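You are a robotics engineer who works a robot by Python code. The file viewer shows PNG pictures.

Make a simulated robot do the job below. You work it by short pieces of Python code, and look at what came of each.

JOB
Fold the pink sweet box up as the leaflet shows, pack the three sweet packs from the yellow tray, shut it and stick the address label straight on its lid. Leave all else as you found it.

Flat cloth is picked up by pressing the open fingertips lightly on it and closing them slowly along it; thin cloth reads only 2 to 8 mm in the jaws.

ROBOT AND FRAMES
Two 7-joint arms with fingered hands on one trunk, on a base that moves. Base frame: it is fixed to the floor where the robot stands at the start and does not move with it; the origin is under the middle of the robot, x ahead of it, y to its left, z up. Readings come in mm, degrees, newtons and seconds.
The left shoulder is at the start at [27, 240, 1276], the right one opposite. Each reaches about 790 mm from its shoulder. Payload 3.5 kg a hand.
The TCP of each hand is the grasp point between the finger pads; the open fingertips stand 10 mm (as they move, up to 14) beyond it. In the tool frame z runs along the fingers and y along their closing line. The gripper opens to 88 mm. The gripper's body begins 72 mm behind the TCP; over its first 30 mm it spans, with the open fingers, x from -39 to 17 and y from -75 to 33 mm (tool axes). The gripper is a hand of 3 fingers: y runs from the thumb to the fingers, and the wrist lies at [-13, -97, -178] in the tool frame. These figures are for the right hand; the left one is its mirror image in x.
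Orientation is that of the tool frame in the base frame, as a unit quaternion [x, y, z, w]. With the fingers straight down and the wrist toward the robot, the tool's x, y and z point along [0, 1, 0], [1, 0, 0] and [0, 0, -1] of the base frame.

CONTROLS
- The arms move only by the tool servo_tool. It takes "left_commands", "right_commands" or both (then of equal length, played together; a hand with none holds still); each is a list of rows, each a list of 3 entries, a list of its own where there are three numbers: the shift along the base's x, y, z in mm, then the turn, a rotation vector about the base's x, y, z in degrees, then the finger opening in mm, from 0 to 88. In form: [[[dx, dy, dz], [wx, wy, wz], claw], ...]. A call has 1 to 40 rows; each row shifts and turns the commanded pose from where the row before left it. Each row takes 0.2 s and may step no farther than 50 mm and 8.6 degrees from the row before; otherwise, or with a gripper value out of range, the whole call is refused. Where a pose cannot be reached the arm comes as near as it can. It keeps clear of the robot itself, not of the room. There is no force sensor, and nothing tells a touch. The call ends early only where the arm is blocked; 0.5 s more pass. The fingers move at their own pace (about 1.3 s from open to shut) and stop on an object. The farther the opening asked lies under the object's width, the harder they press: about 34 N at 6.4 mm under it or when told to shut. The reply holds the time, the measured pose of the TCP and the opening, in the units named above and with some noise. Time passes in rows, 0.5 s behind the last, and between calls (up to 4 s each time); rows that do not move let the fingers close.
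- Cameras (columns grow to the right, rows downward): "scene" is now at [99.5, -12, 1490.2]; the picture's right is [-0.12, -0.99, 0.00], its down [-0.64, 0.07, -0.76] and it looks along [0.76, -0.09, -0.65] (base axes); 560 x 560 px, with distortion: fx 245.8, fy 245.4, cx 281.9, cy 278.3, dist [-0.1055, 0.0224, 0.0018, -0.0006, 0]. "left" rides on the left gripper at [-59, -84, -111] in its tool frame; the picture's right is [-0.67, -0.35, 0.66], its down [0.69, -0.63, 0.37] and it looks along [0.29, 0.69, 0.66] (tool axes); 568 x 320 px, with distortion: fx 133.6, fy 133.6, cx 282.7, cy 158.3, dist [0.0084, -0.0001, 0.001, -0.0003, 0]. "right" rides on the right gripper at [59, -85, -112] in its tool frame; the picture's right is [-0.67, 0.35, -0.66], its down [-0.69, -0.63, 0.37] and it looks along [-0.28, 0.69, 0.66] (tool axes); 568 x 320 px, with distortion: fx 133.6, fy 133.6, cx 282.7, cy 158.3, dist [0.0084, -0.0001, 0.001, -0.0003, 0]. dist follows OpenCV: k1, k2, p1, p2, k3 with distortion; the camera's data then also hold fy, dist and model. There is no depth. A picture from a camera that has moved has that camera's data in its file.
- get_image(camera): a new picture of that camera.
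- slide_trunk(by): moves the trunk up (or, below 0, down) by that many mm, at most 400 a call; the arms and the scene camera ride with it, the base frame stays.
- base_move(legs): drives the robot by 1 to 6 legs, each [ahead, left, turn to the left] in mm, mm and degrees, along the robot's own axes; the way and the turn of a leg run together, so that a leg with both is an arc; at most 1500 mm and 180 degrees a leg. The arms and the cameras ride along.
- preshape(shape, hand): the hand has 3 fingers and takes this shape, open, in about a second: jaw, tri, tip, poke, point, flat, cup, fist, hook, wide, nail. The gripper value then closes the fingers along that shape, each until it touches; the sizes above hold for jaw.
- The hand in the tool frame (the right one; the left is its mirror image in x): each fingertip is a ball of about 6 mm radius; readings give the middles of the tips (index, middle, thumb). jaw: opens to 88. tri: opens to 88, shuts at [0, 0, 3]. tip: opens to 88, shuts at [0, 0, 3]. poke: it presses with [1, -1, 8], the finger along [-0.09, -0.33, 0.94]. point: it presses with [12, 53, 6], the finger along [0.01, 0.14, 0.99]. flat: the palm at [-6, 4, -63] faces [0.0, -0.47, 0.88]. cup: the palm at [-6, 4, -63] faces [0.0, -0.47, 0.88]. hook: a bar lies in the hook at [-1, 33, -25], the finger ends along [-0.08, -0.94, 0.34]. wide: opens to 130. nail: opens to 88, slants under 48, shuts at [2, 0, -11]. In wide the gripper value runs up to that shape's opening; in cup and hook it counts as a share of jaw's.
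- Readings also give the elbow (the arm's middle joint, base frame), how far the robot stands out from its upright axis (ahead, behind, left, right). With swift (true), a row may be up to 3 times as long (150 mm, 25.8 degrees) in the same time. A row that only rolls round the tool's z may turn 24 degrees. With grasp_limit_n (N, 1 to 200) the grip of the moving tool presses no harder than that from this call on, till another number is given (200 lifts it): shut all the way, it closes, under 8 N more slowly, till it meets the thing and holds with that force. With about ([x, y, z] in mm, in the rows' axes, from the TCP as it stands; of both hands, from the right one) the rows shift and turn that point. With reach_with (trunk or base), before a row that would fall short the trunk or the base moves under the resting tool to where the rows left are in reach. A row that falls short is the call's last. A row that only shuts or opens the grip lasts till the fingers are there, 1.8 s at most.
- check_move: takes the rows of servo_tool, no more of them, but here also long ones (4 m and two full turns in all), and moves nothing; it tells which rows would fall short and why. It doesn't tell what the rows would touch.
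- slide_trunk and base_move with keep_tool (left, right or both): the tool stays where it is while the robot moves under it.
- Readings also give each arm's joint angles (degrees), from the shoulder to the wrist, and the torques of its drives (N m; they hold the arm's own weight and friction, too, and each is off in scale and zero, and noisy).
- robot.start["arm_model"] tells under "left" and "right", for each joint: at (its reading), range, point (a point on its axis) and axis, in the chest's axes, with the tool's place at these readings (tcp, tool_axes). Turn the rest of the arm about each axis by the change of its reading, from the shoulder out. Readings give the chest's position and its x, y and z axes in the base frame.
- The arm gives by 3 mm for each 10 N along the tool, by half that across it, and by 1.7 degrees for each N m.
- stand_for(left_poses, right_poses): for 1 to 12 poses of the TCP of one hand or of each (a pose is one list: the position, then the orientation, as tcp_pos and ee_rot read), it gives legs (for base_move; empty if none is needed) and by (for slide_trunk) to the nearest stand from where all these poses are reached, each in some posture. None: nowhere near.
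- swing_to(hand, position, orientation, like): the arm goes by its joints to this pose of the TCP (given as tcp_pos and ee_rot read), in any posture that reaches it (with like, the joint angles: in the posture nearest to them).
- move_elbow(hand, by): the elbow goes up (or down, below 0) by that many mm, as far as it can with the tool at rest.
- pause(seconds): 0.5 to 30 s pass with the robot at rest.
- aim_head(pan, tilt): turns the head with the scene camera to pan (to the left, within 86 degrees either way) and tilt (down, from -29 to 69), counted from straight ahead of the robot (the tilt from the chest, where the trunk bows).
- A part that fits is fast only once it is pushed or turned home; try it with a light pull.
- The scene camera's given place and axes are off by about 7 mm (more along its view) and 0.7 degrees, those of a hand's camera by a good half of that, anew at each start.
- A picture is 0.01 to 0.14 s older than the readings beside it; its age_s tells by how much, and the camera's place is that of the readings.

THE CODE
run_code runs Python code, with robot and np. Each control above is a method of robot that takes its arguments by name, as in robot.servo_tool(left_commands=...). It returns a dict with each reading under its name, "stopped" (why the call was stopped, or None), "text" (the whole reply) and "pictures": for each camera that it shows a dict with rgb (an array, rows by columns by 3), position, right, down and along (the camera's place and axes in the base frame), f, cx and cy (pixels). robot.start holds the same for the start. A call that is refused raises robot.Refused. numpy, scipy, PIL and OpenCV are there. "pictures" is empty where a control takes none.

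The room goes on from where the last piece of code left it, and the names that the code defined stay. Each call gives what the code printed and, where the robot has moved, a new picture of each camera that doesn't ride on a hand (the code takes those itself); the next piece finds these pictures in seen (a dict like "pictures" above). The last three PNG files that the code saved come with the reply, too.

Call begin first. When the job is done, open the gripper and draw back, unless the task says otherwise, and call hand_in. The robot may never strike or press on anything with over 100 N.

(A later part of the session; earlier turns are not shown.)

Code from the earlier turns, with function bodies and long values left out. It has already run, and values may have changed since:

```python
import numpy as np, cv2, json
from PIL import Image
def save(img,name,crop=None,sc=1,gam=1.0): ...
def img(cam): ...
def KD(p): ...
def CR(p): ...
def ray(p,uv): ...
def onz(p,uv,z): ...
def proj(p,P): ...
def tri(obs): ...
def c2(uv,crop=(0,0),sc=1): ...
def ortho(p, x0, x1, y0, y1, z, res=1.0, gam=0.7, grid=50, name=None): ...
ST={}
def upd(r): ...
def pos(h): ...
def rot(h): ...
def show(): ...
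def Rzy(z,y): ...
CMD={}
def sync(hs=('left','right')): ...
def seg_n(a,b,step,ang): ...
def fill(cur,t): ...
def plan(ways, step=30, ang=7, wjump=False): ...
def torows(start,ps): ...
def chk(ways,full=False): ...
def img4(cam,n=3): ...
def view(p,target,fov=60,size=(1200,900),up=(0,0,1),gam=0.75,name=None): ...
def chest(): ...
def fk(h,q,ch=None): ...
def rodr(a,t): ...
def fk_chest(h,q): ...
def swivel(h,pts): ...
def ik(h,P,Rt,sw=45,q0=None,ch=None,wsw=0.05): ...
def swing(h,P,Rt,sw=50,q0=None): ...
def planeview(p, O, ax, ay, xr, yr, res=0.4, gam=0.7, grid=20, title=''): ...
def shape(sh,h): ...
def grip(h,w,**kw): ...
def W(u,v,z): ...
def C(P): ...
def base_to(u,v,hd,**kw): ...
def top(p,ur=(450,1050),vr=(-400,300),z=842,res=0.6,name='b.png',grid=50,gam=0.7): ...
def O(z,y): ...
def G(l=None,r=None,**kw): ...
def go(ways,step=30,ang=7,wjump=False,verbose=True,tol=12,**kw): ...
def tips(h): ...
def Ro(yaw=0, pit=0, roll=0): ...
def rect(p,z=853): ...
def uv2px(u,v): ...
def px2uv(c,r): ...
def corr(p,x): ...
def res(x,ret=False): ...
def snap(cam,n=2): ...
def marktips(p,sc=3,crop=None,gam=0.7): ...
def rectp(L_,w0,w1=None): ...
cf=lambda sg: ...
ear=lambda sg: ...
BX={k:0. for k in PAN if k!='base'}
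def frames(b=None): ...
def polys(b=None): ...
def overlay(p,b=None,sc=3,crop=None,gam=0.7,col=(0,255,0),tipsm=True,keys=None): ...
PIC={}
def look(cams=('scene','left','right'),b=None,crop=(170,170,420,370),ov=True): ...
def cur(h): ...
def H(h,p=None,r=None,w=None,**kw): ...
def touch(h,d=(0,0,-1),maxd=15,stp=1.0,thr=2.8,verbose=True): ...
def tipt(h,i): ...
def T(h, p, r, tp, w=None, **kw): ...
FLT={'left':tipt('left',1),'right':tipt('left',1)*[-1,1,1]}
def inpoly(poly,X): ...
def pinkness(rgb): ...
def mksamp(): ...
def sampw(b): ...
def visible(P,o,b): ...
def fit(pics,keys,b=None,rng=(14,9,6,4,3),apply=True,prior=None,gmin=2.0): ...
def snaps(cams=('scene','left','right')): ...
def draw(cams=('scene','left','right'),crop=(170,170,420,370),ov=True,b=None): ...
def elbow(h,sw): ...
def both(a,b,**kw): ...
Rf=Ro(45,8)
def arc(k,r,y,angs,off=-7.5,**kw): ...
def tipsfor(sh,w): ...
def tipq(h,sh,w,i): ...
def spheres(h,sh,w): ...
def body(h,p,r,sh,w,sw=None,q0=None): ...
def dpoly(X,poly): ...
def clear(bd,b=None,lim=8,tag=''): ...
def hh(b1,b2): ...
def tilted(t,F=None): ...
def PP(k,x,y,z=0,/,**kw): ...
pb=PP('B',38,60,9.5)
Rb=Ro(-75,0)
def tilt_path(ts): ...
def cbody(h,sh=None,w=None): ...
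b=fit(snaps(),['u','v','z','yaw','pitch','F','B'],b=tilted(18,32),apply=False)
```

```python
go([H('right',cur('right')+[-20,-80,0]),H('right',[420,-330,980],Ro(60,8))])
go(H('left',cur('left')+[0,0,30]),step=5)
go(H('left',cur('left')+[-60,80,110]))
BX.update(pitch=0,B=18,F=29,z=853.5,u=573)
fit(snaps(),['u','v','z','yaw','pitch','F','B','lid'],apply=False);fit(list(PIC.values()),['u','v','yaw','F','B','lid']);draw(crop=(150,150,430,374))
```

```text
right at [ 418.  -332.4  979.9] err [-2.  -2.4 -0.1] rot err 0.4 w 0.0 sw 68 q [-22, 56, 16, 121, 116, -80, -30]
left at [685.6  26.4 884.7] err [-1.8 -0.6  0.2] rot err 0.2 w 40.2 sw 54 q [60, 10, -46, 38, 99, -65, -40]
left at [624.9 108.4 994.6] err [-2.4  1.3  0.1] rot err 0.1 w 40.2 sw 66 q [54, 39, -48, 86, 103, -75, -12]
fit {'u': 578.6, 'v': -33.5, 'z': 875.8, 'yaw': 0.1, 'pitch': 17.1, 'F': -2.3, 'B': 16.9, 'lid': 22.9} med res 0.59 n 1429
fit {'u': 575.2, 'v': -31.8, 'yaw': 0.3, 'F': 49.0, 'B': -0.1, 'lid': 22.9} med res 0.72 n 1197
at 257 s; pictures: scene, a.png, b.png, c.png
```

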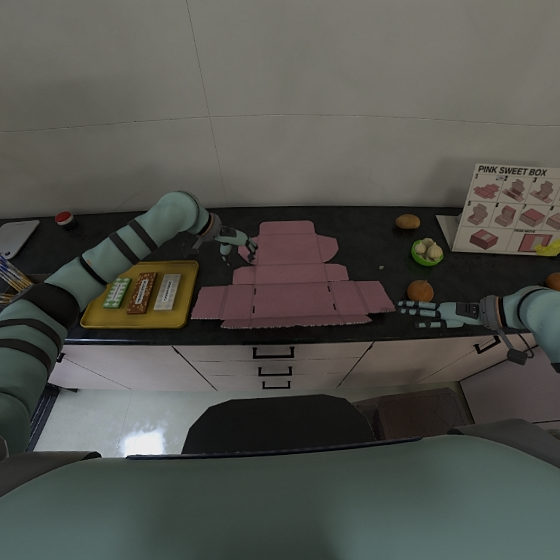

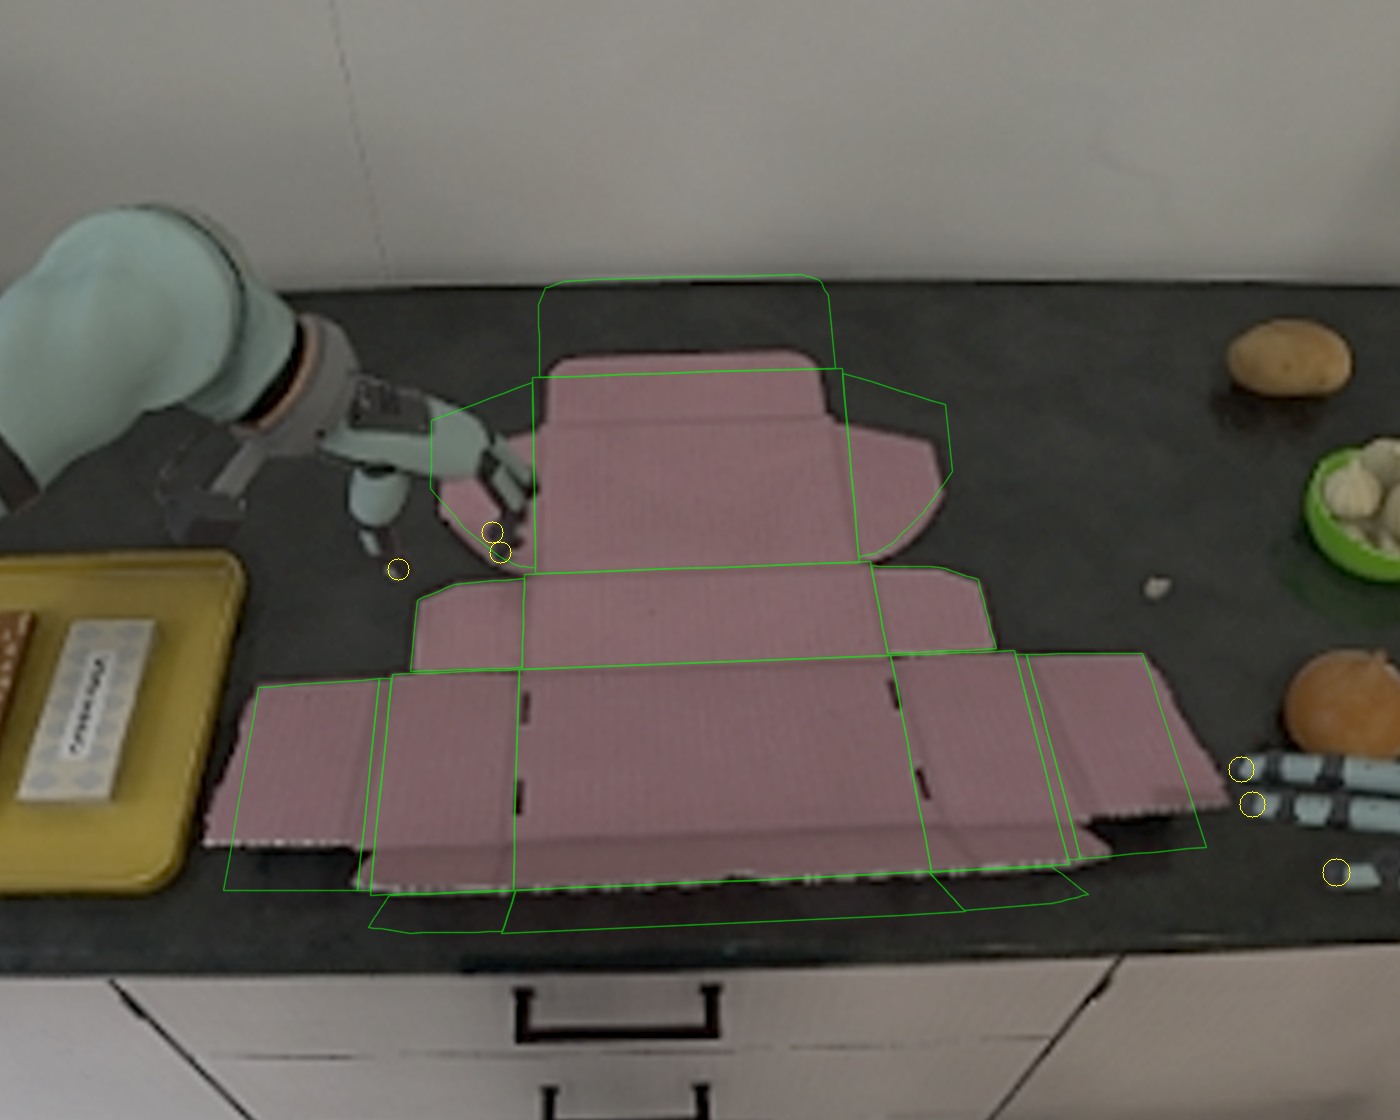

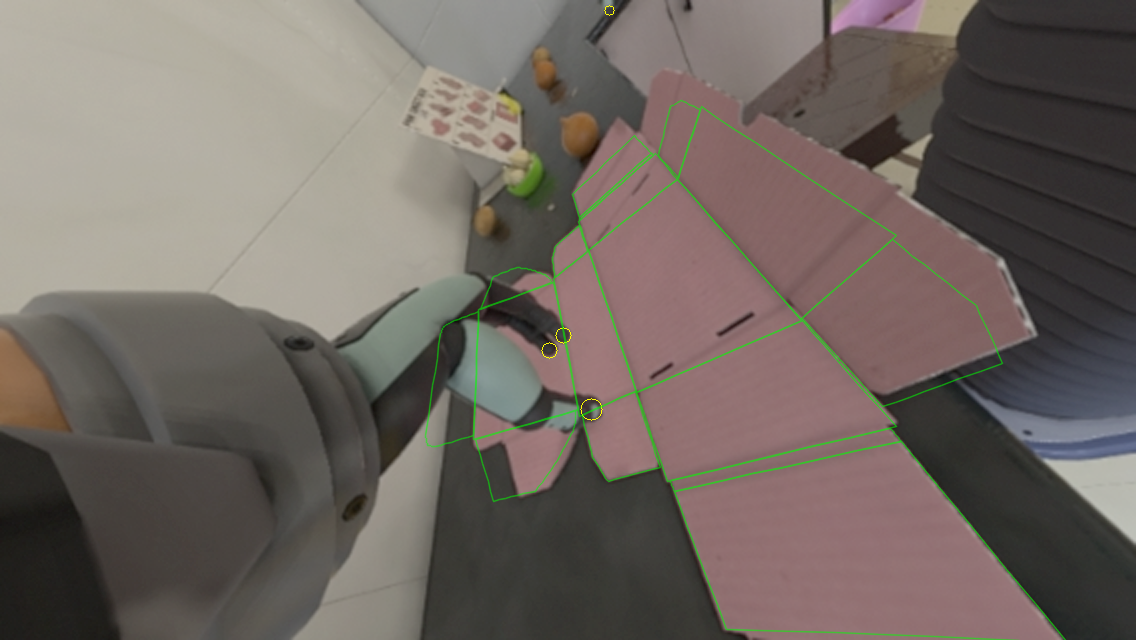

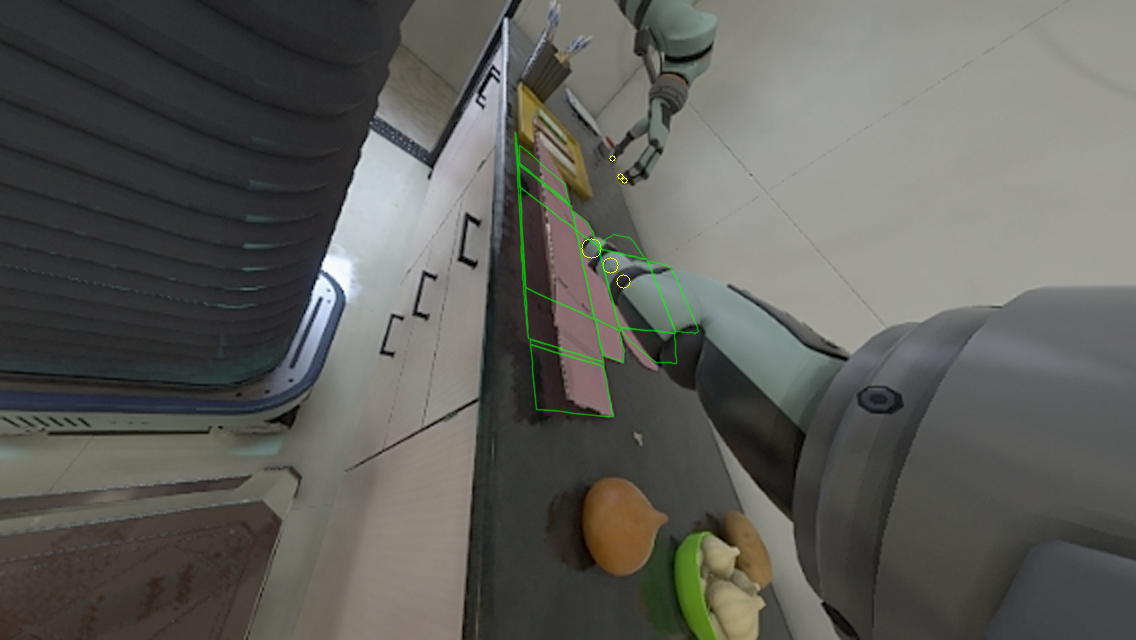

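```python
BX.update(u=573.6,v=-33,yaw=0.15,F=29,B=18,lid=0,pitch=0,z=853.5)
ph=PP('base',-3,60,9.5);Rb=Ro(-25,0)
for B_ in(105,115,120):
    clear(body('left',W(*ph),Rb,'jaw',24,sw=55),{**BX,'B':B_,'lid':8},25,'L%d'%B_)
Re_=Ro(80,12)
ws=[]
for B_ in(17,40,65,90,115):
    pt=PP('lid',85,-150,-9,B=B_);w=T('right',pt,Re_,FLT['right']);ws.append(w);w=w['right']
    br=body('right',w[0],w[1],'flat',0,sw=45);clear(br,{**BX,'B':B_},12,'R%d'%B_);print(pt,hh(br,body('left',W(*ph),Rb,'jaw',24,sw=55)))
chk([T('right',[800,-260,900],Re_,FLT['right'])]+ws)
```

```text
L105 midtip-base:1 idxtip-base:1 thumbtip-base:2 midtip-table:4 idxtip-table:4 thumbtip-table:5 mid-base:16 mid-B:17
L115 wrist-T:-3 midtip-base:1 idxtip-base:1 thumbtip-base:2 palm-lid:2 wrist-lid:3 midtip-table:4 idxtip-table:4
L120 wrist-T:-23 flange-lid:-13 flange-EL:-12 wrist-lid:-12 wrist-EL:-9 flange-T:-9 palm-lid:-7 mid-lid:-2
R17 midtip-ER:-5 idxtip-ER:-4 mid-ER:1 idx-ER:10
[ 807.  -182.4  892.4] idxtip-mid 258
R40 midtip-ER:-6 mid-ER:-2 idxtip-ER:1
[ 779.3 -182.5  951.1] idxtip-idx 244
R65 mid-ER:-7 midtip-ER:-5 idxtip-ER:4 idx-ER:11
[ 725.8 -182.6  997. ] idxtip-palm 224
R90 mid-ER:-5 midtip-ER:-1 idxtip-ER:3 idx-ER:5
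[ 658.  -182.8 1016. ] midtip-palm 205
R115 idx-ER:-6 idxtip-ER:-3 midtip-ER:1 mid-ER:4
[ 588.5 -183.  1004.6] midtip-palm 190
right hand would fall short: row 1, 2, 3, 4 (row 1: the arm is stretched; short by 104.0 mm and 6.0 degrees; another posture of the arm reaches the last pose; with reach_with the robot looks for a place from which the rows are in reach)
right fingertips at the last pose, as now bent (base frame): [[534.0, -265.0, 1016.0], [554.0, -264.0, 1013.0], [499.0, -294.0, 1026.0]]
at 257 s; pictures: scene
```

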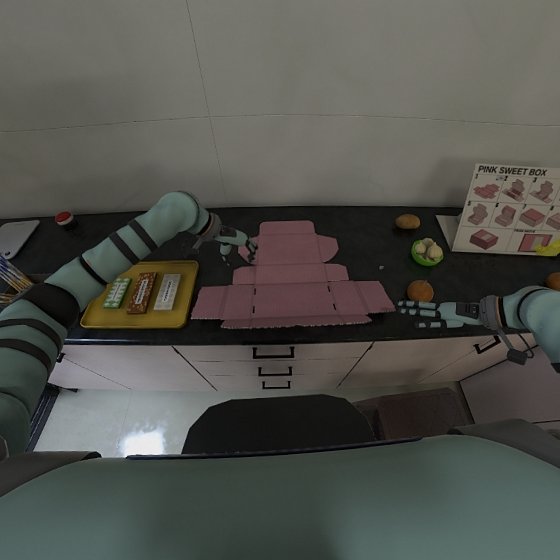

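```python
go(H('right',[520,-330,1010],Ro(50,0)))
shape('jaw','right');grip('right',76);grip('left',14)
r=upd(robot.slide_trunk(by=-100,keep_tool='both'));print(ST['chest position']);sync();elbow('right',50)
Rb=Ro(-35,22);tb=tipq('left','jaw',14,2)
ph=PP('base',-8,60,6);wl=T('left',ph,Rb,tb)['left']
for B_ in(18,115,122):
    clear(body('left',wl[0],Rb,'jaw',14,sw=55),{**BX,'B':B_,'lid':8},25,'L%d'%B_)
def lidpose(B_,off=-9,ins=0,**kw):
    M,t=frames({**BX,'B':B_,**kw})['lid'];ya=np.radians(np.interp(B_,[20,90,120],[32,0,-10]));dn=np.radians(np.interp(B_,[20,50],[8,0]))
    z=M@np.array([np.sin(ya)*np.cos(dn),np.cos(ya)*np.cos(dn),-np.sin(dn)]);Rr_=O(z,-M[:,2])
    return T('right',t+M@np.array([80,-146+ins,off]),Rr_,tipq('right','jaw',76,(0,1)))
ws=[lidpose(18,-22,-55),lidpose(18,-22)]+[lidpose(b) for b in(20,40,65,90,115)]
for w,B_ in zip(ws,(18,18,20,40,65,90,115)):
    w=w['right'];br=body('right',w[0],w[1],'jaw',76,sw=45);clear(br,{**BX,'B':B_},15,'R%d'%B_)
    print(min(ik('right',w[0],w[1],45),key=lambda o:o[0]))
chk(ws)
```

```text
right at [ 518.5 -330.1 1009.6] err [-1.5 -0.1 -0.4] rot err 0.1 w 0.0 sw 68 q [3, 64, 0, 112, 107, -80, -7]
[133.5, -4.1, 1178.3]
right swivel now 52 [-0.   0.1 -0.4]
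L18 thumbtip-base:-0 thumbtip-table:4 midtip-base:9 idxtip-base:9 midtip-table:12 idxtip-table:13 thumb-base:13 thumb-table:16
L115 thumbtip-base:-0 thumbtip-table:4 midtip-base:9 idxtip-base:9 midtip-table:12 mid-lid:13 idxtip-table:13 thumb-base:13
L122 palm-lid:-0 thumbtip-base:-0 mid-lid:1 thumbtip-table:4 mid-B:5 midtip-base:9 idxtip-base:9 idx-lid:12
R18 mid-table:13
(np.float64(8.844181571896337e-13), np.float64(45.000000000000085), array([ 40.7,  39. , -12.5,  65.4, 100.3, -64.1, 127.7]))
R18 idx-ER:5 mid-ER:12 idxtip-ER:13 mid-table:13 midtip-ER:13
(np.float64(3.11009502650233e-13), np.float64(44.999999999999915), array([  41.4,   36.1,  -16.9,   70.4, -119.4,   59.7,  -76.7]))
R20 idx-ER:-6 idxtip-ER:-0 midtip-ER:0 mid-ER:2
(np.float64(1.8300723996121716e-13), np.float64(44.99999999999997), array([  39.8,   37.2,  -15.8,   75.3, -120.9,   59.6,  -74.4]))
R40 idx-ER:-3 idxtip-ER:-0 midtip-ER:0 mid-ER:5
(np.float64(1.833825519647607e-13), np.float64(45.000000000000085), array([  31.7,   39.3,  -11. ,   83.2, -101.3,   51. , -103. ]))
R65 idx-ER:-2 idxtip-ER:0 midtip-ER:0 mid-ER:7
(np.float64(2.1049999663254342e-13), np.float64(45.00000000000003), array([  22.7,   40.6,   -5.5,   93. ,  -86.3,   49.8, -138.1]))
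R90 idx-ER:-2 midtip-ER:0 idxtip-ER:0 mid-ER:7
(np.float64(4.068232264061141e-13), np.float64(44.999999999999915), array([  11. ,   39.8,   -0.3,  104.8,  -79.3,   48.1, -169. ]))
R115 idx-ER:-2 idxtip-ER:0 midtip-ER:0 mid-ER:7
(np.float64(2.3807403561241784e-13), np.float64(44.99999999999995), array([ -1.5,  35.4,   1.8, 110.5, 140.3, -48.3,  -6.9]))
every row is in reach
right fingertips at the last pose, as now bent (base frame): [[551.0, -260.0, 1004.0], [560.0, -266.0, 993.0], [477.0, -252.0, 963.0]]
at 265 s; pictures: scene
```

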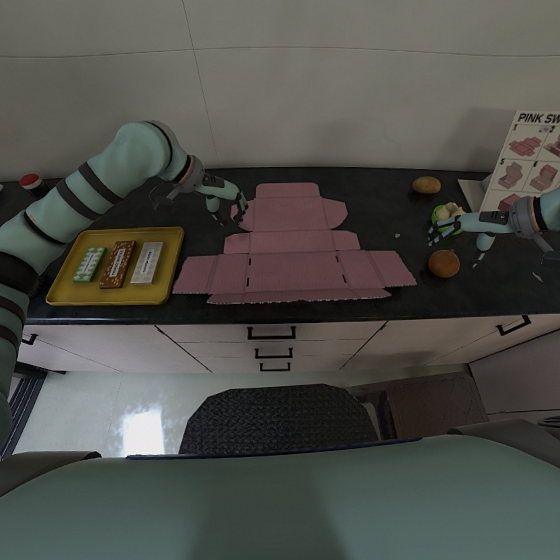

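```python
robot.aim_head(pan=-5,tilt=40)
go([T('left',ph+[0,0,110],Rb,tb),T('left',ph+[0,0,40],Rb,tb)])
go(T('left',ph+[0,0,2],Rb,tb),step=6)
touch('left',thr=5,maxd=12,stp=1.5)
CROP=(140,110,440,350)
fit(snaps(),['u','v','yaw','F','B','lid']);draw(crop=CROP)
```

```text
left at [574.1  20.1 904.6] err [-0.6 -0.4 -1.6] rot err 0.2 w 13.0 sw 54 q [40, 34, -52, 122, 31, -72, 65]
left at [572.9  19.9 867.5] err [-1.9 -0.6 -0.7] rot err 0.2 w 13.1 sw 54 q [37, 33, -55, 118, 24, -65, 64]
left touch [(0.4, 860.2, 8.7), (1.9, 861.3, 7.1), (4.1, 861.6, 6.0), (5.7, 861.7, 4.6)] 
 tips [[581.6, 8.7, 870.3], [589.2, 20.7, 868.8], [565.7, 26.8, 861.7]] cmd [574.7  20.5 862.2]
fit {'u': 573.6, 'v': -32.8, 'yaw': 0.1, 'F': 26.3, 'B': 18.7, 'lid': -2.9} med res 0.53 n 1527
at 273 s; pictures: scene, a.png, b.png, c.png
```

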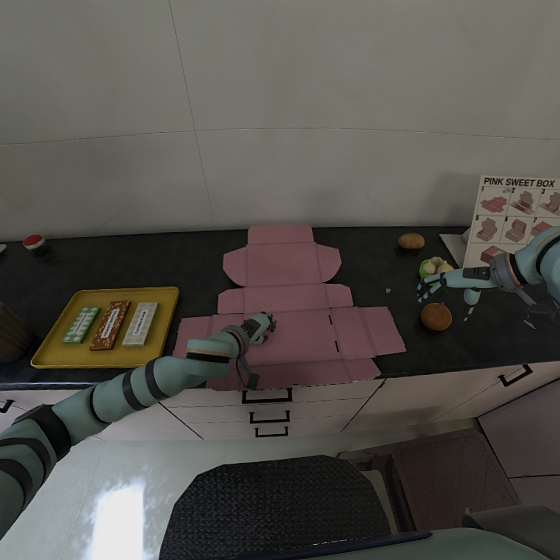

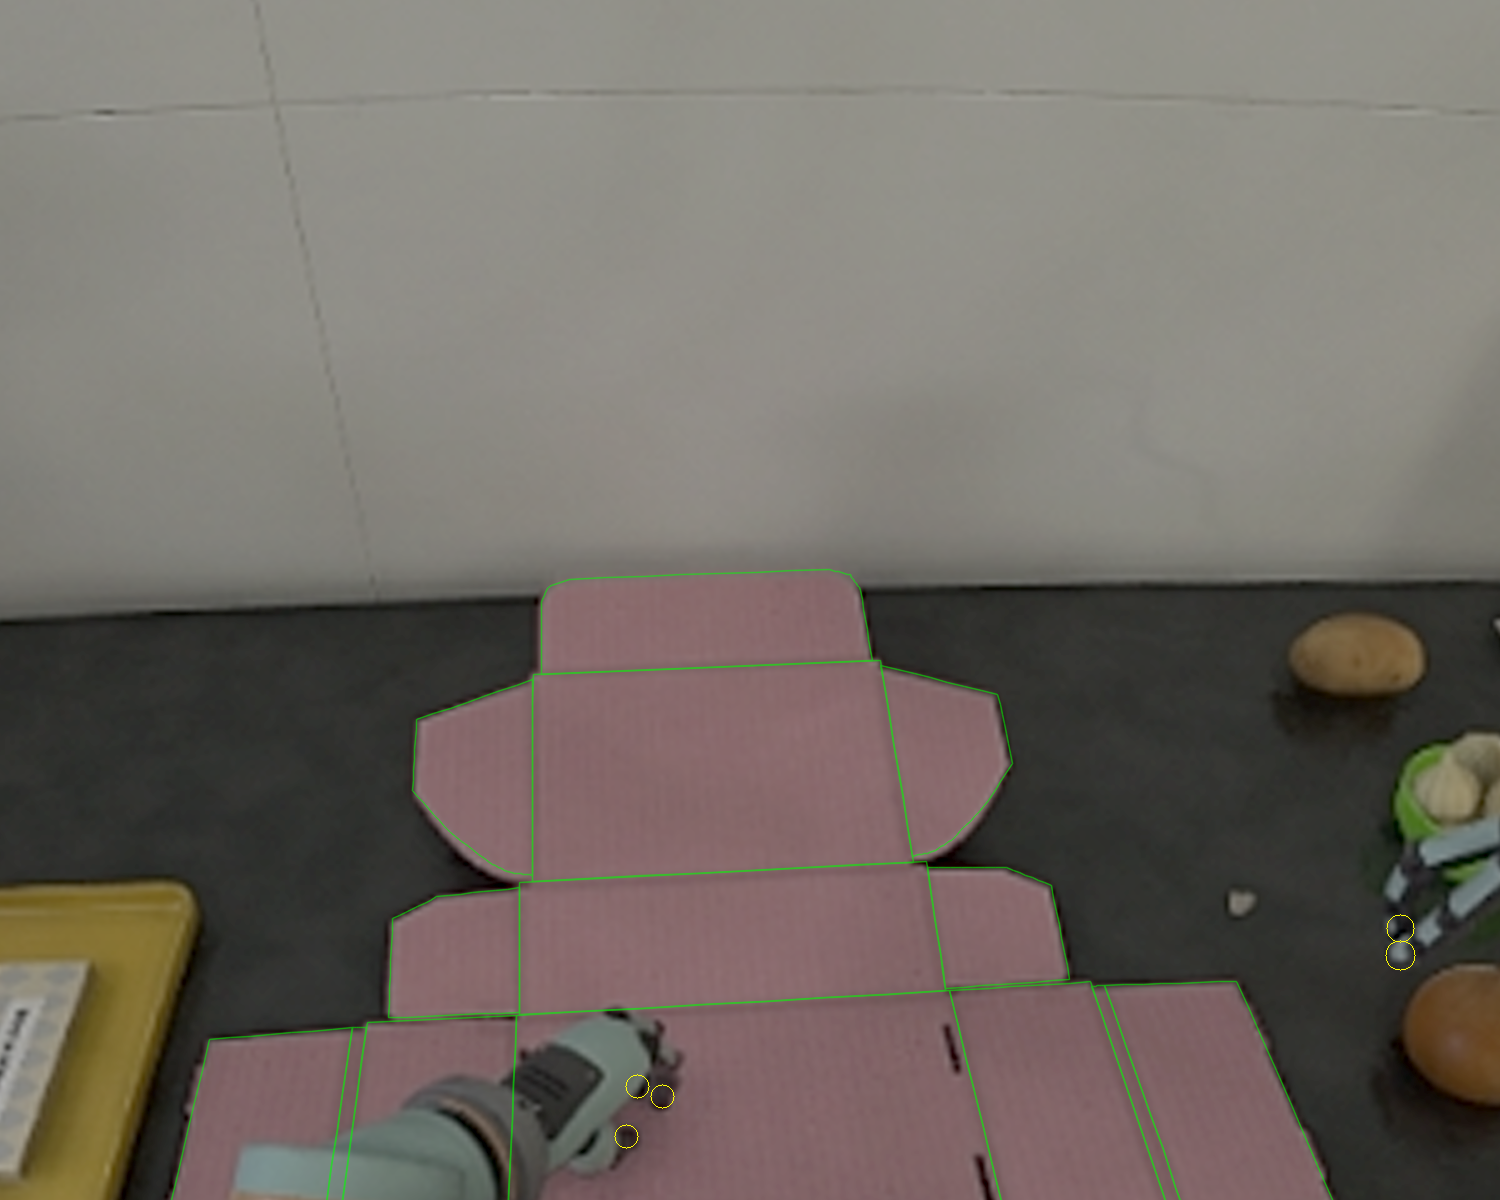

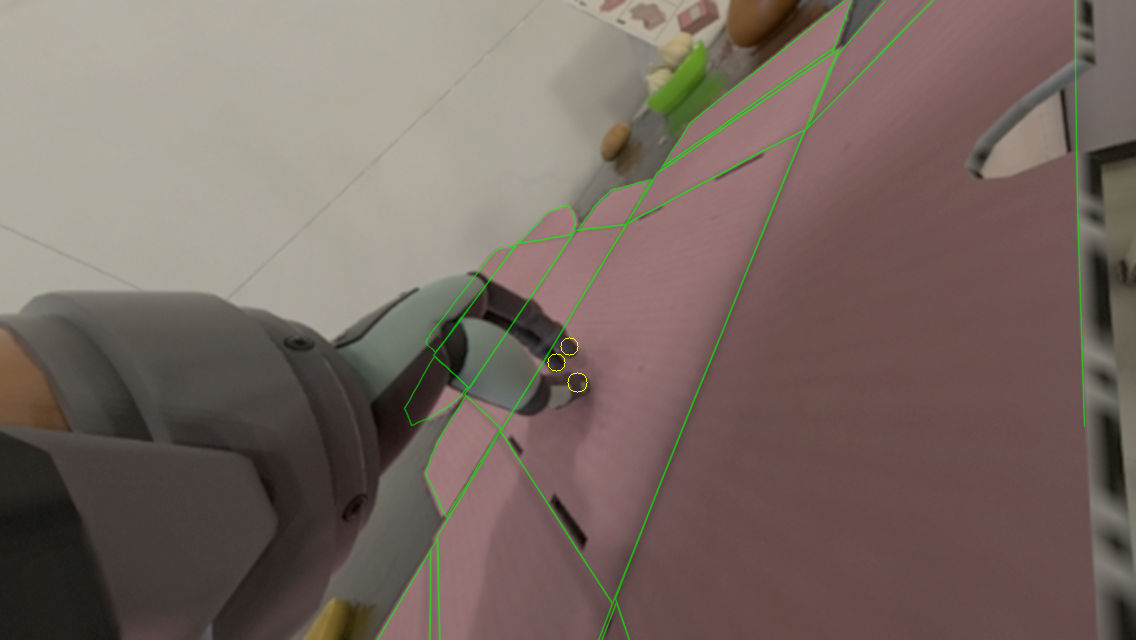

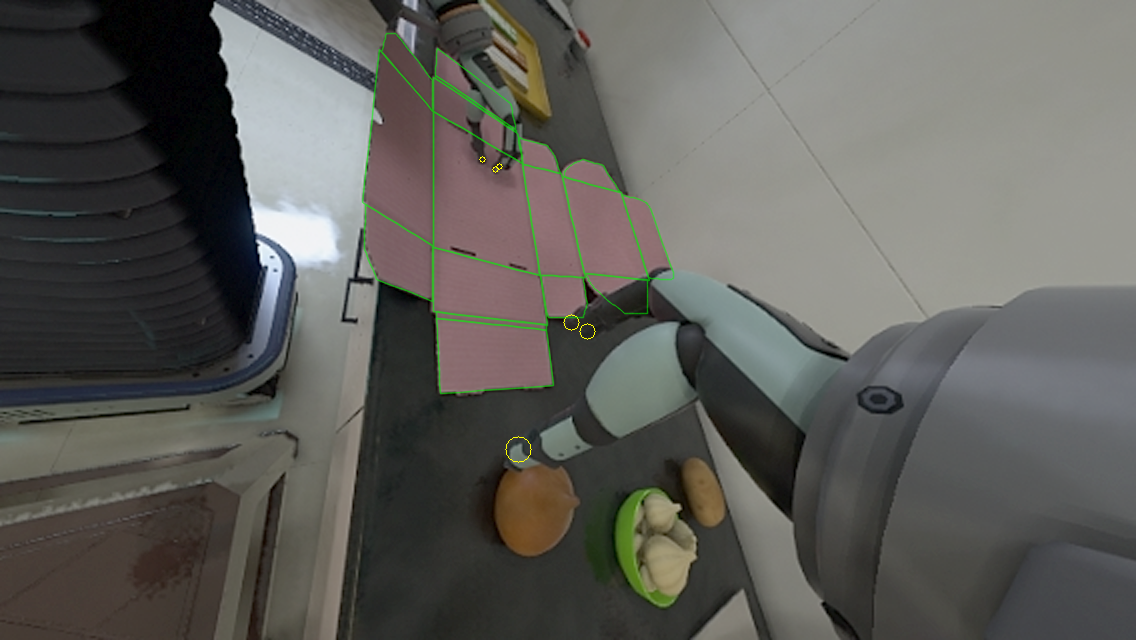

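```python
go(H('left',cur('left')+[0,0,-1.5]))
w0=lidpose(18.5,-22,-58)['right']
go({'right':(w0[0]+W(-40,0,90),w0[1])})
go({'right':(w0[0],w0[1])},step=15)
go(lidpose(18.5,-22),step=10)
CROP=(150,170,450,410)
print(tips('right'));clear(cbody('right'),None,20)
snaps();draw(('scene','right'),crop=CROP)
```

```text
left at [573.   21.  867.6] err [-1.7  0.5  6.9] rot err 0.2 w 14.9 sw 54 q [37, 34, -55, 117, 24, -65, 63]
right at [ 756.1 -234.3 1010.5] err [-0.9  0.3 -1.2] rot err 0.2 w 78.6 sw 60 q [40, 55, -19, 85, 106, -65, 148]
right at [ 795.4 -233.7  920.3] err [-1.6  0.9 -1.4] rot err 0.1 w 78.6 sw 53 q [43, 43, -20, 64, 106, -62, 129]
right at [ 795.2 -176.   920.1] err [-1.6  0.6 -1.6] rot err 0.1 w 76.3 sw 53 q [44, 40, -24, 69, 97, -57, 137]
[[ 810.  -181.6  878.4]
 [ 798.1 -173.5  875.2]
 [ 787.7 -168.7  963.9]]
 idx-ER:6 mid-table:9 midtip-table:14 mid-ER:14 idxtip-ER:14 midtip-ER:15 palm-ER:20
at 283 s; pictures: scene, a.png, b.png
```

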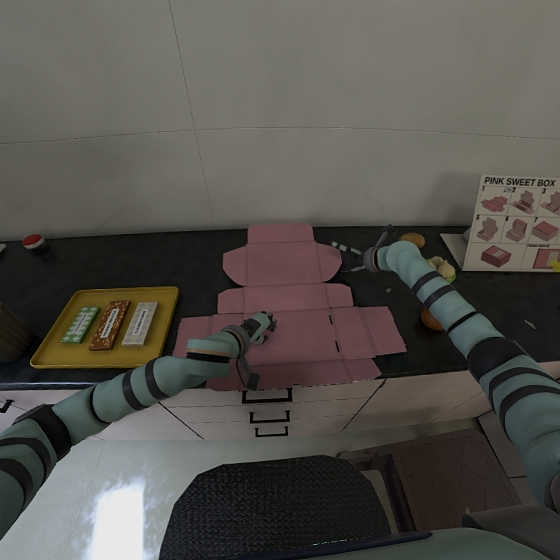

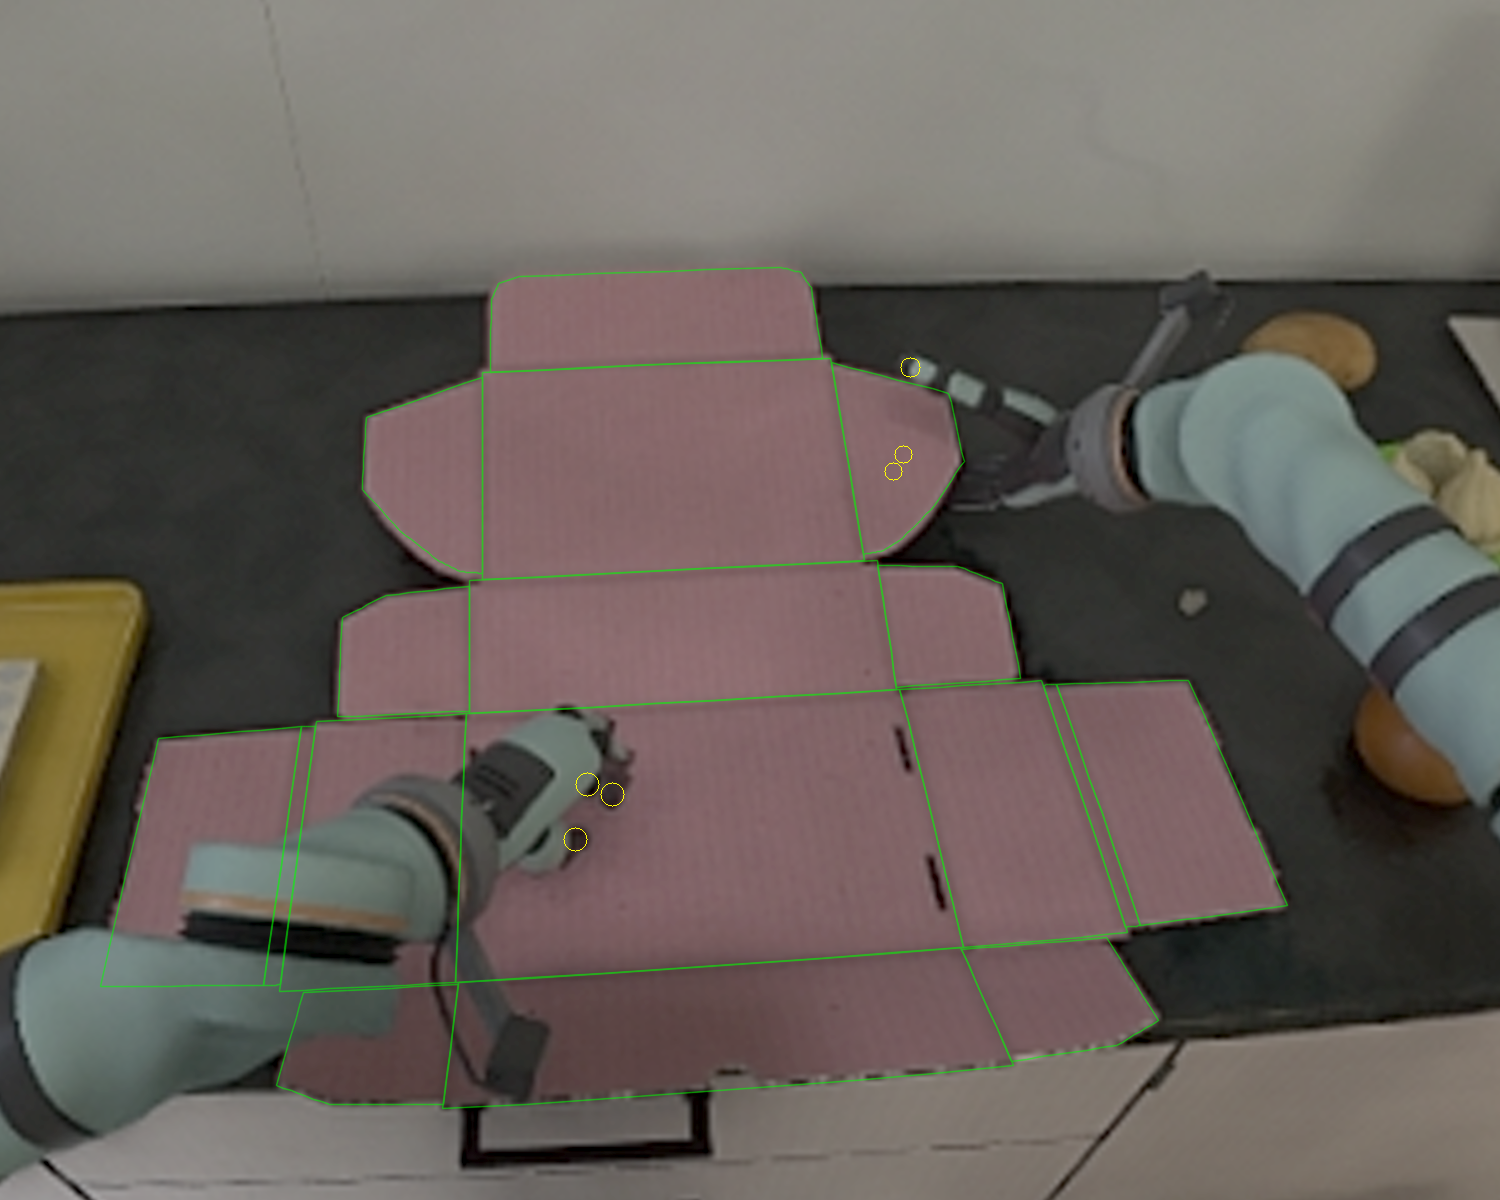

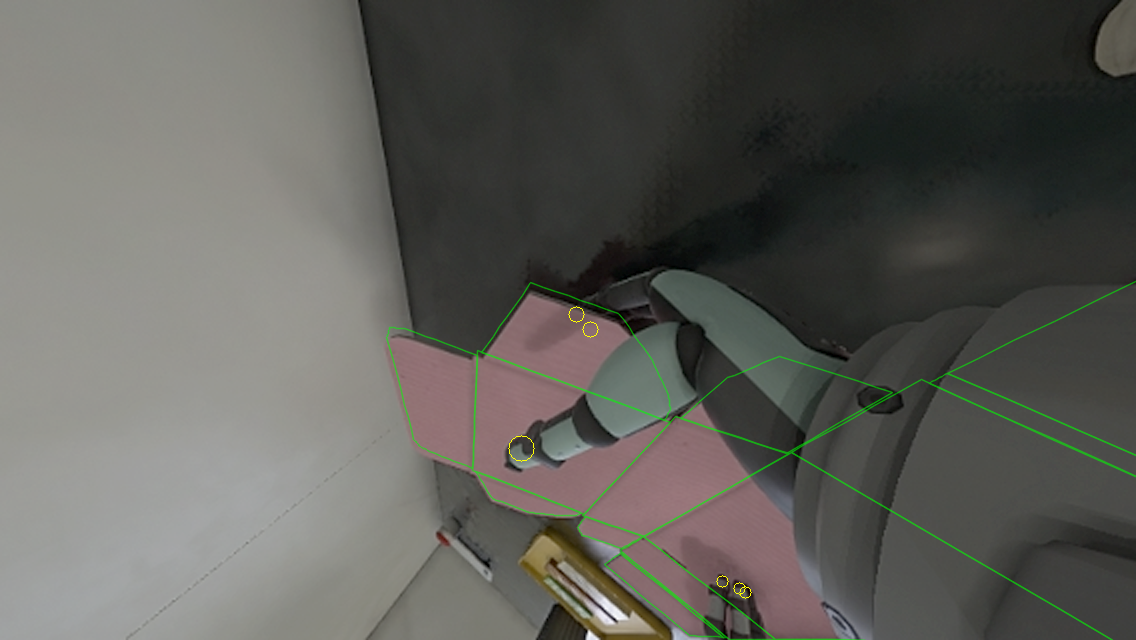

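```python
def iksq(h,ws,sw=50):
    q=np.array(ST[h+'_joint angles'])
    for w in ws:
        o=ik(h,w[h][0],w[h][1],sw,q0=q);q=o[2];print('  e%.1f sw%.0f'%o[:2],q.round().astype(int).tolist(),'elb',C(fk(h,q)[2][3]).round())
iksq('right',[lidpose(b) for b in(20,45,65,90,105,120)])
BX['lid']=0
go([lidpose(b) for b in np.arange(20,66,5)],step=15)
BX.update(B=61,lid=6,ER=8)
fit(snaps(),['u','v','yaw','B','lid','ER']);draw(crop=CROP)
```

```text
e0.0 sw50 [43, 40, -21, 73, 95, -59, 139] elb [ 384. -375. 1006.]
  e0.0 sw50 [32, 43, -14, 83, 112, -49, 97] elb [ 339. -402.  987.]
  e0.0 sw50 [25, 44, -10, 92, 121, -47, 70] elb [ 303. -416.  976.]
  e0.0 sw50 [12, 44, -4, 105, 127, -44, 38] elb [ 245. -426.  960.]
  e0.0 sw50 [4, 42, -1, 110, 134, -43, 13] elb [ 204. -423.  948.]
  e0.0 sw50 [-3, 39, -1, 111, 145, -44, -16] elb [ 165. -412.  938.]
right at [ 682.8 -182.6 1011.1] err [-1.5 -0.9 -1.2] rot err 0.2 w 76.4 sw 38 q [22, 36, -1, 93, 116, -55, 72]
fit {'u': 572.3, 'v': -32.2, 'yaw': 0.0, 'B': 58.2, 'lid': 4.9, 'ER': 12.8} med res 0.64 n 1199
at 286 s; pictures: scene, a.png, b.png, c.png
```

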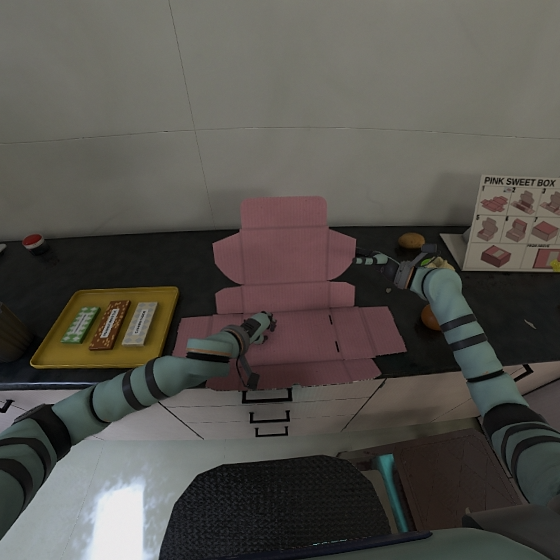

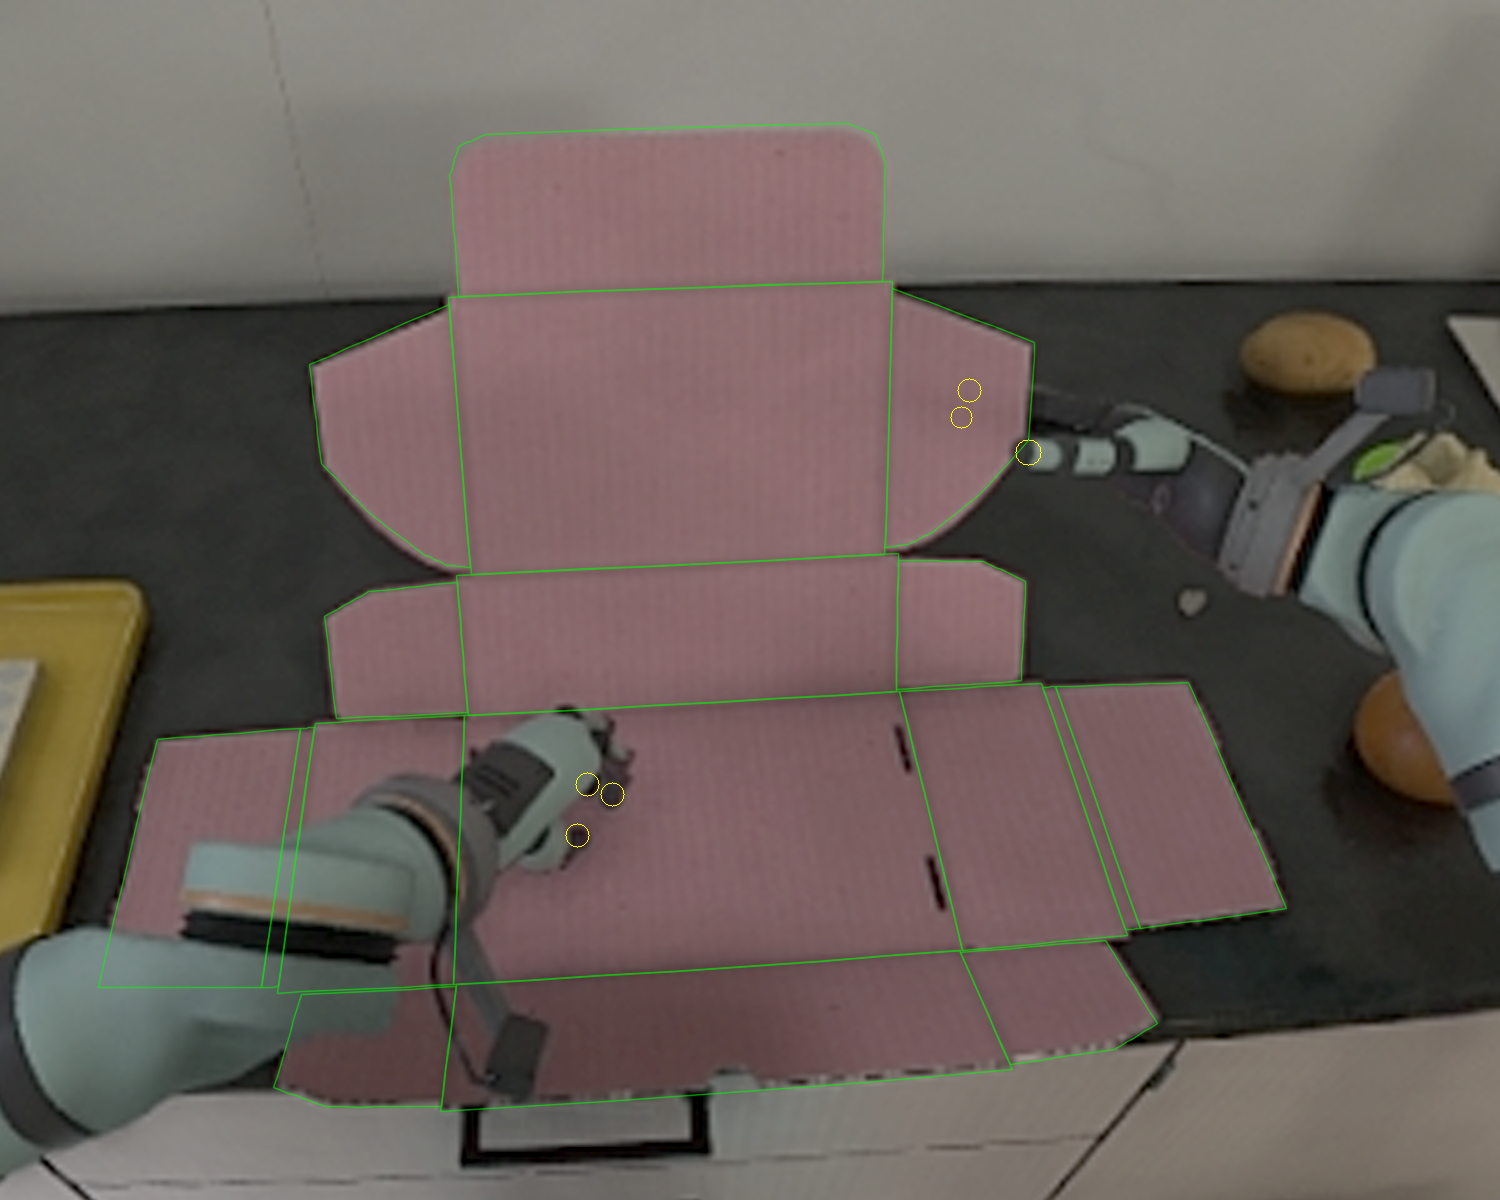

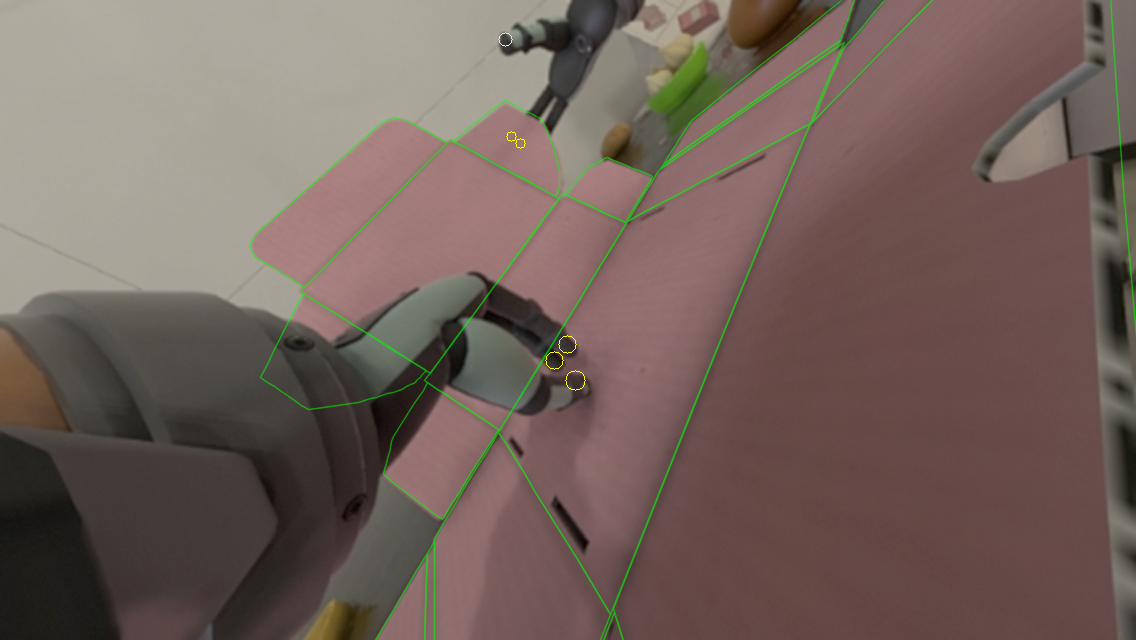

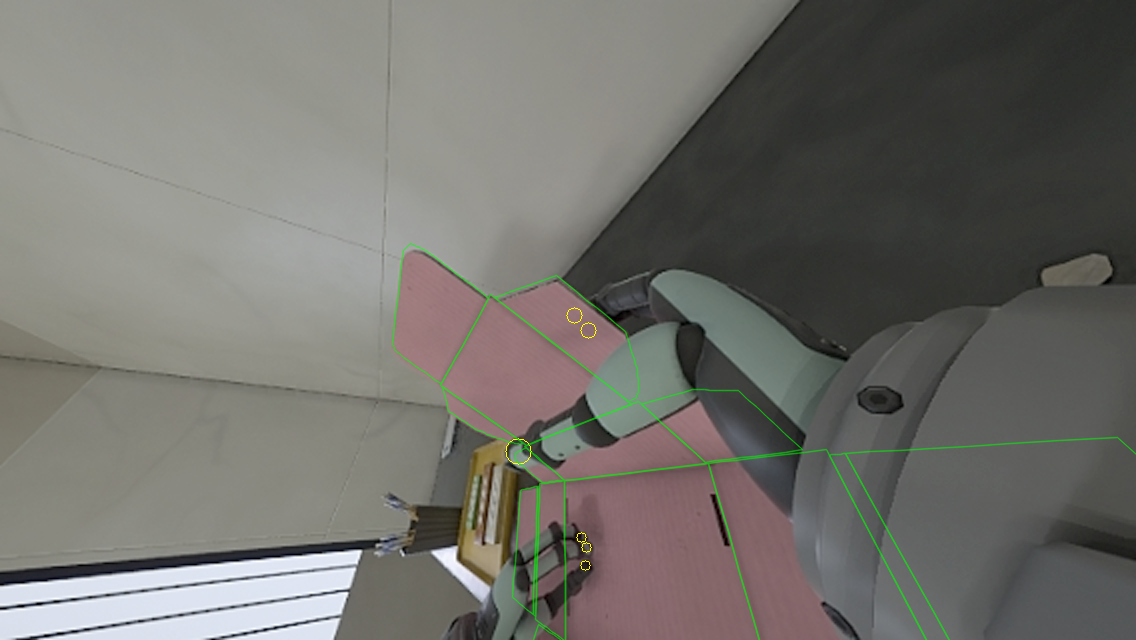

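```python
BX['lid']=0
go([lidpose(b,lid=0) for b in np.arange(70,116,5)],step=15)
BX.update(B=105,lid=11,ER=14)
fit(snaps(),['u','v','yaw','B','lid','ER']);draw(('scene',),crop=(150,130,450,410))
go([lidpose(b,lid=0) for b in np.arange(110,69,-5)],step=15)
BX.update(B=80,lid=0,ER=0)
fit(snaps(),['u','v','yaw','B','lid','ER'])
Image.fromarray(overlay(PIC['scene'],None,5,(150,130,450,410))).save('b.png');Image.fromarray(overlay(PIC['left'],None,2)).save('c.png')
```

```text
right at [ 547.4 -180.9  982.6] err [-0.6 -0.2 -1. ] rot err 0.4 w 75.9 sw 21 q [1, 16, 16, 111, 125, -69, 12]
fit {'u': 572.3, 'v': -33.2, 'yaw': 0.1, 'B': 111.0, 'lid': 3.6, 'ER': 9.7} med res 0.74 n 1320
right at [ 667.6 -181.5 1014.1] err [-1.5  0.5 -0.8] rot err 0.4 w 77.5 sw 36 q [20, 34, 2, 96, 116, -57, 66]
fit {'u': 572.2, 'v': -32.6, 'yaw': 0.1, 'B': 72.6, 'lid': -3.2, 'ER': 4.2} med res 0.69 n 1234
at 291 s; pictures: scene, a.png, b.png, c.png
```

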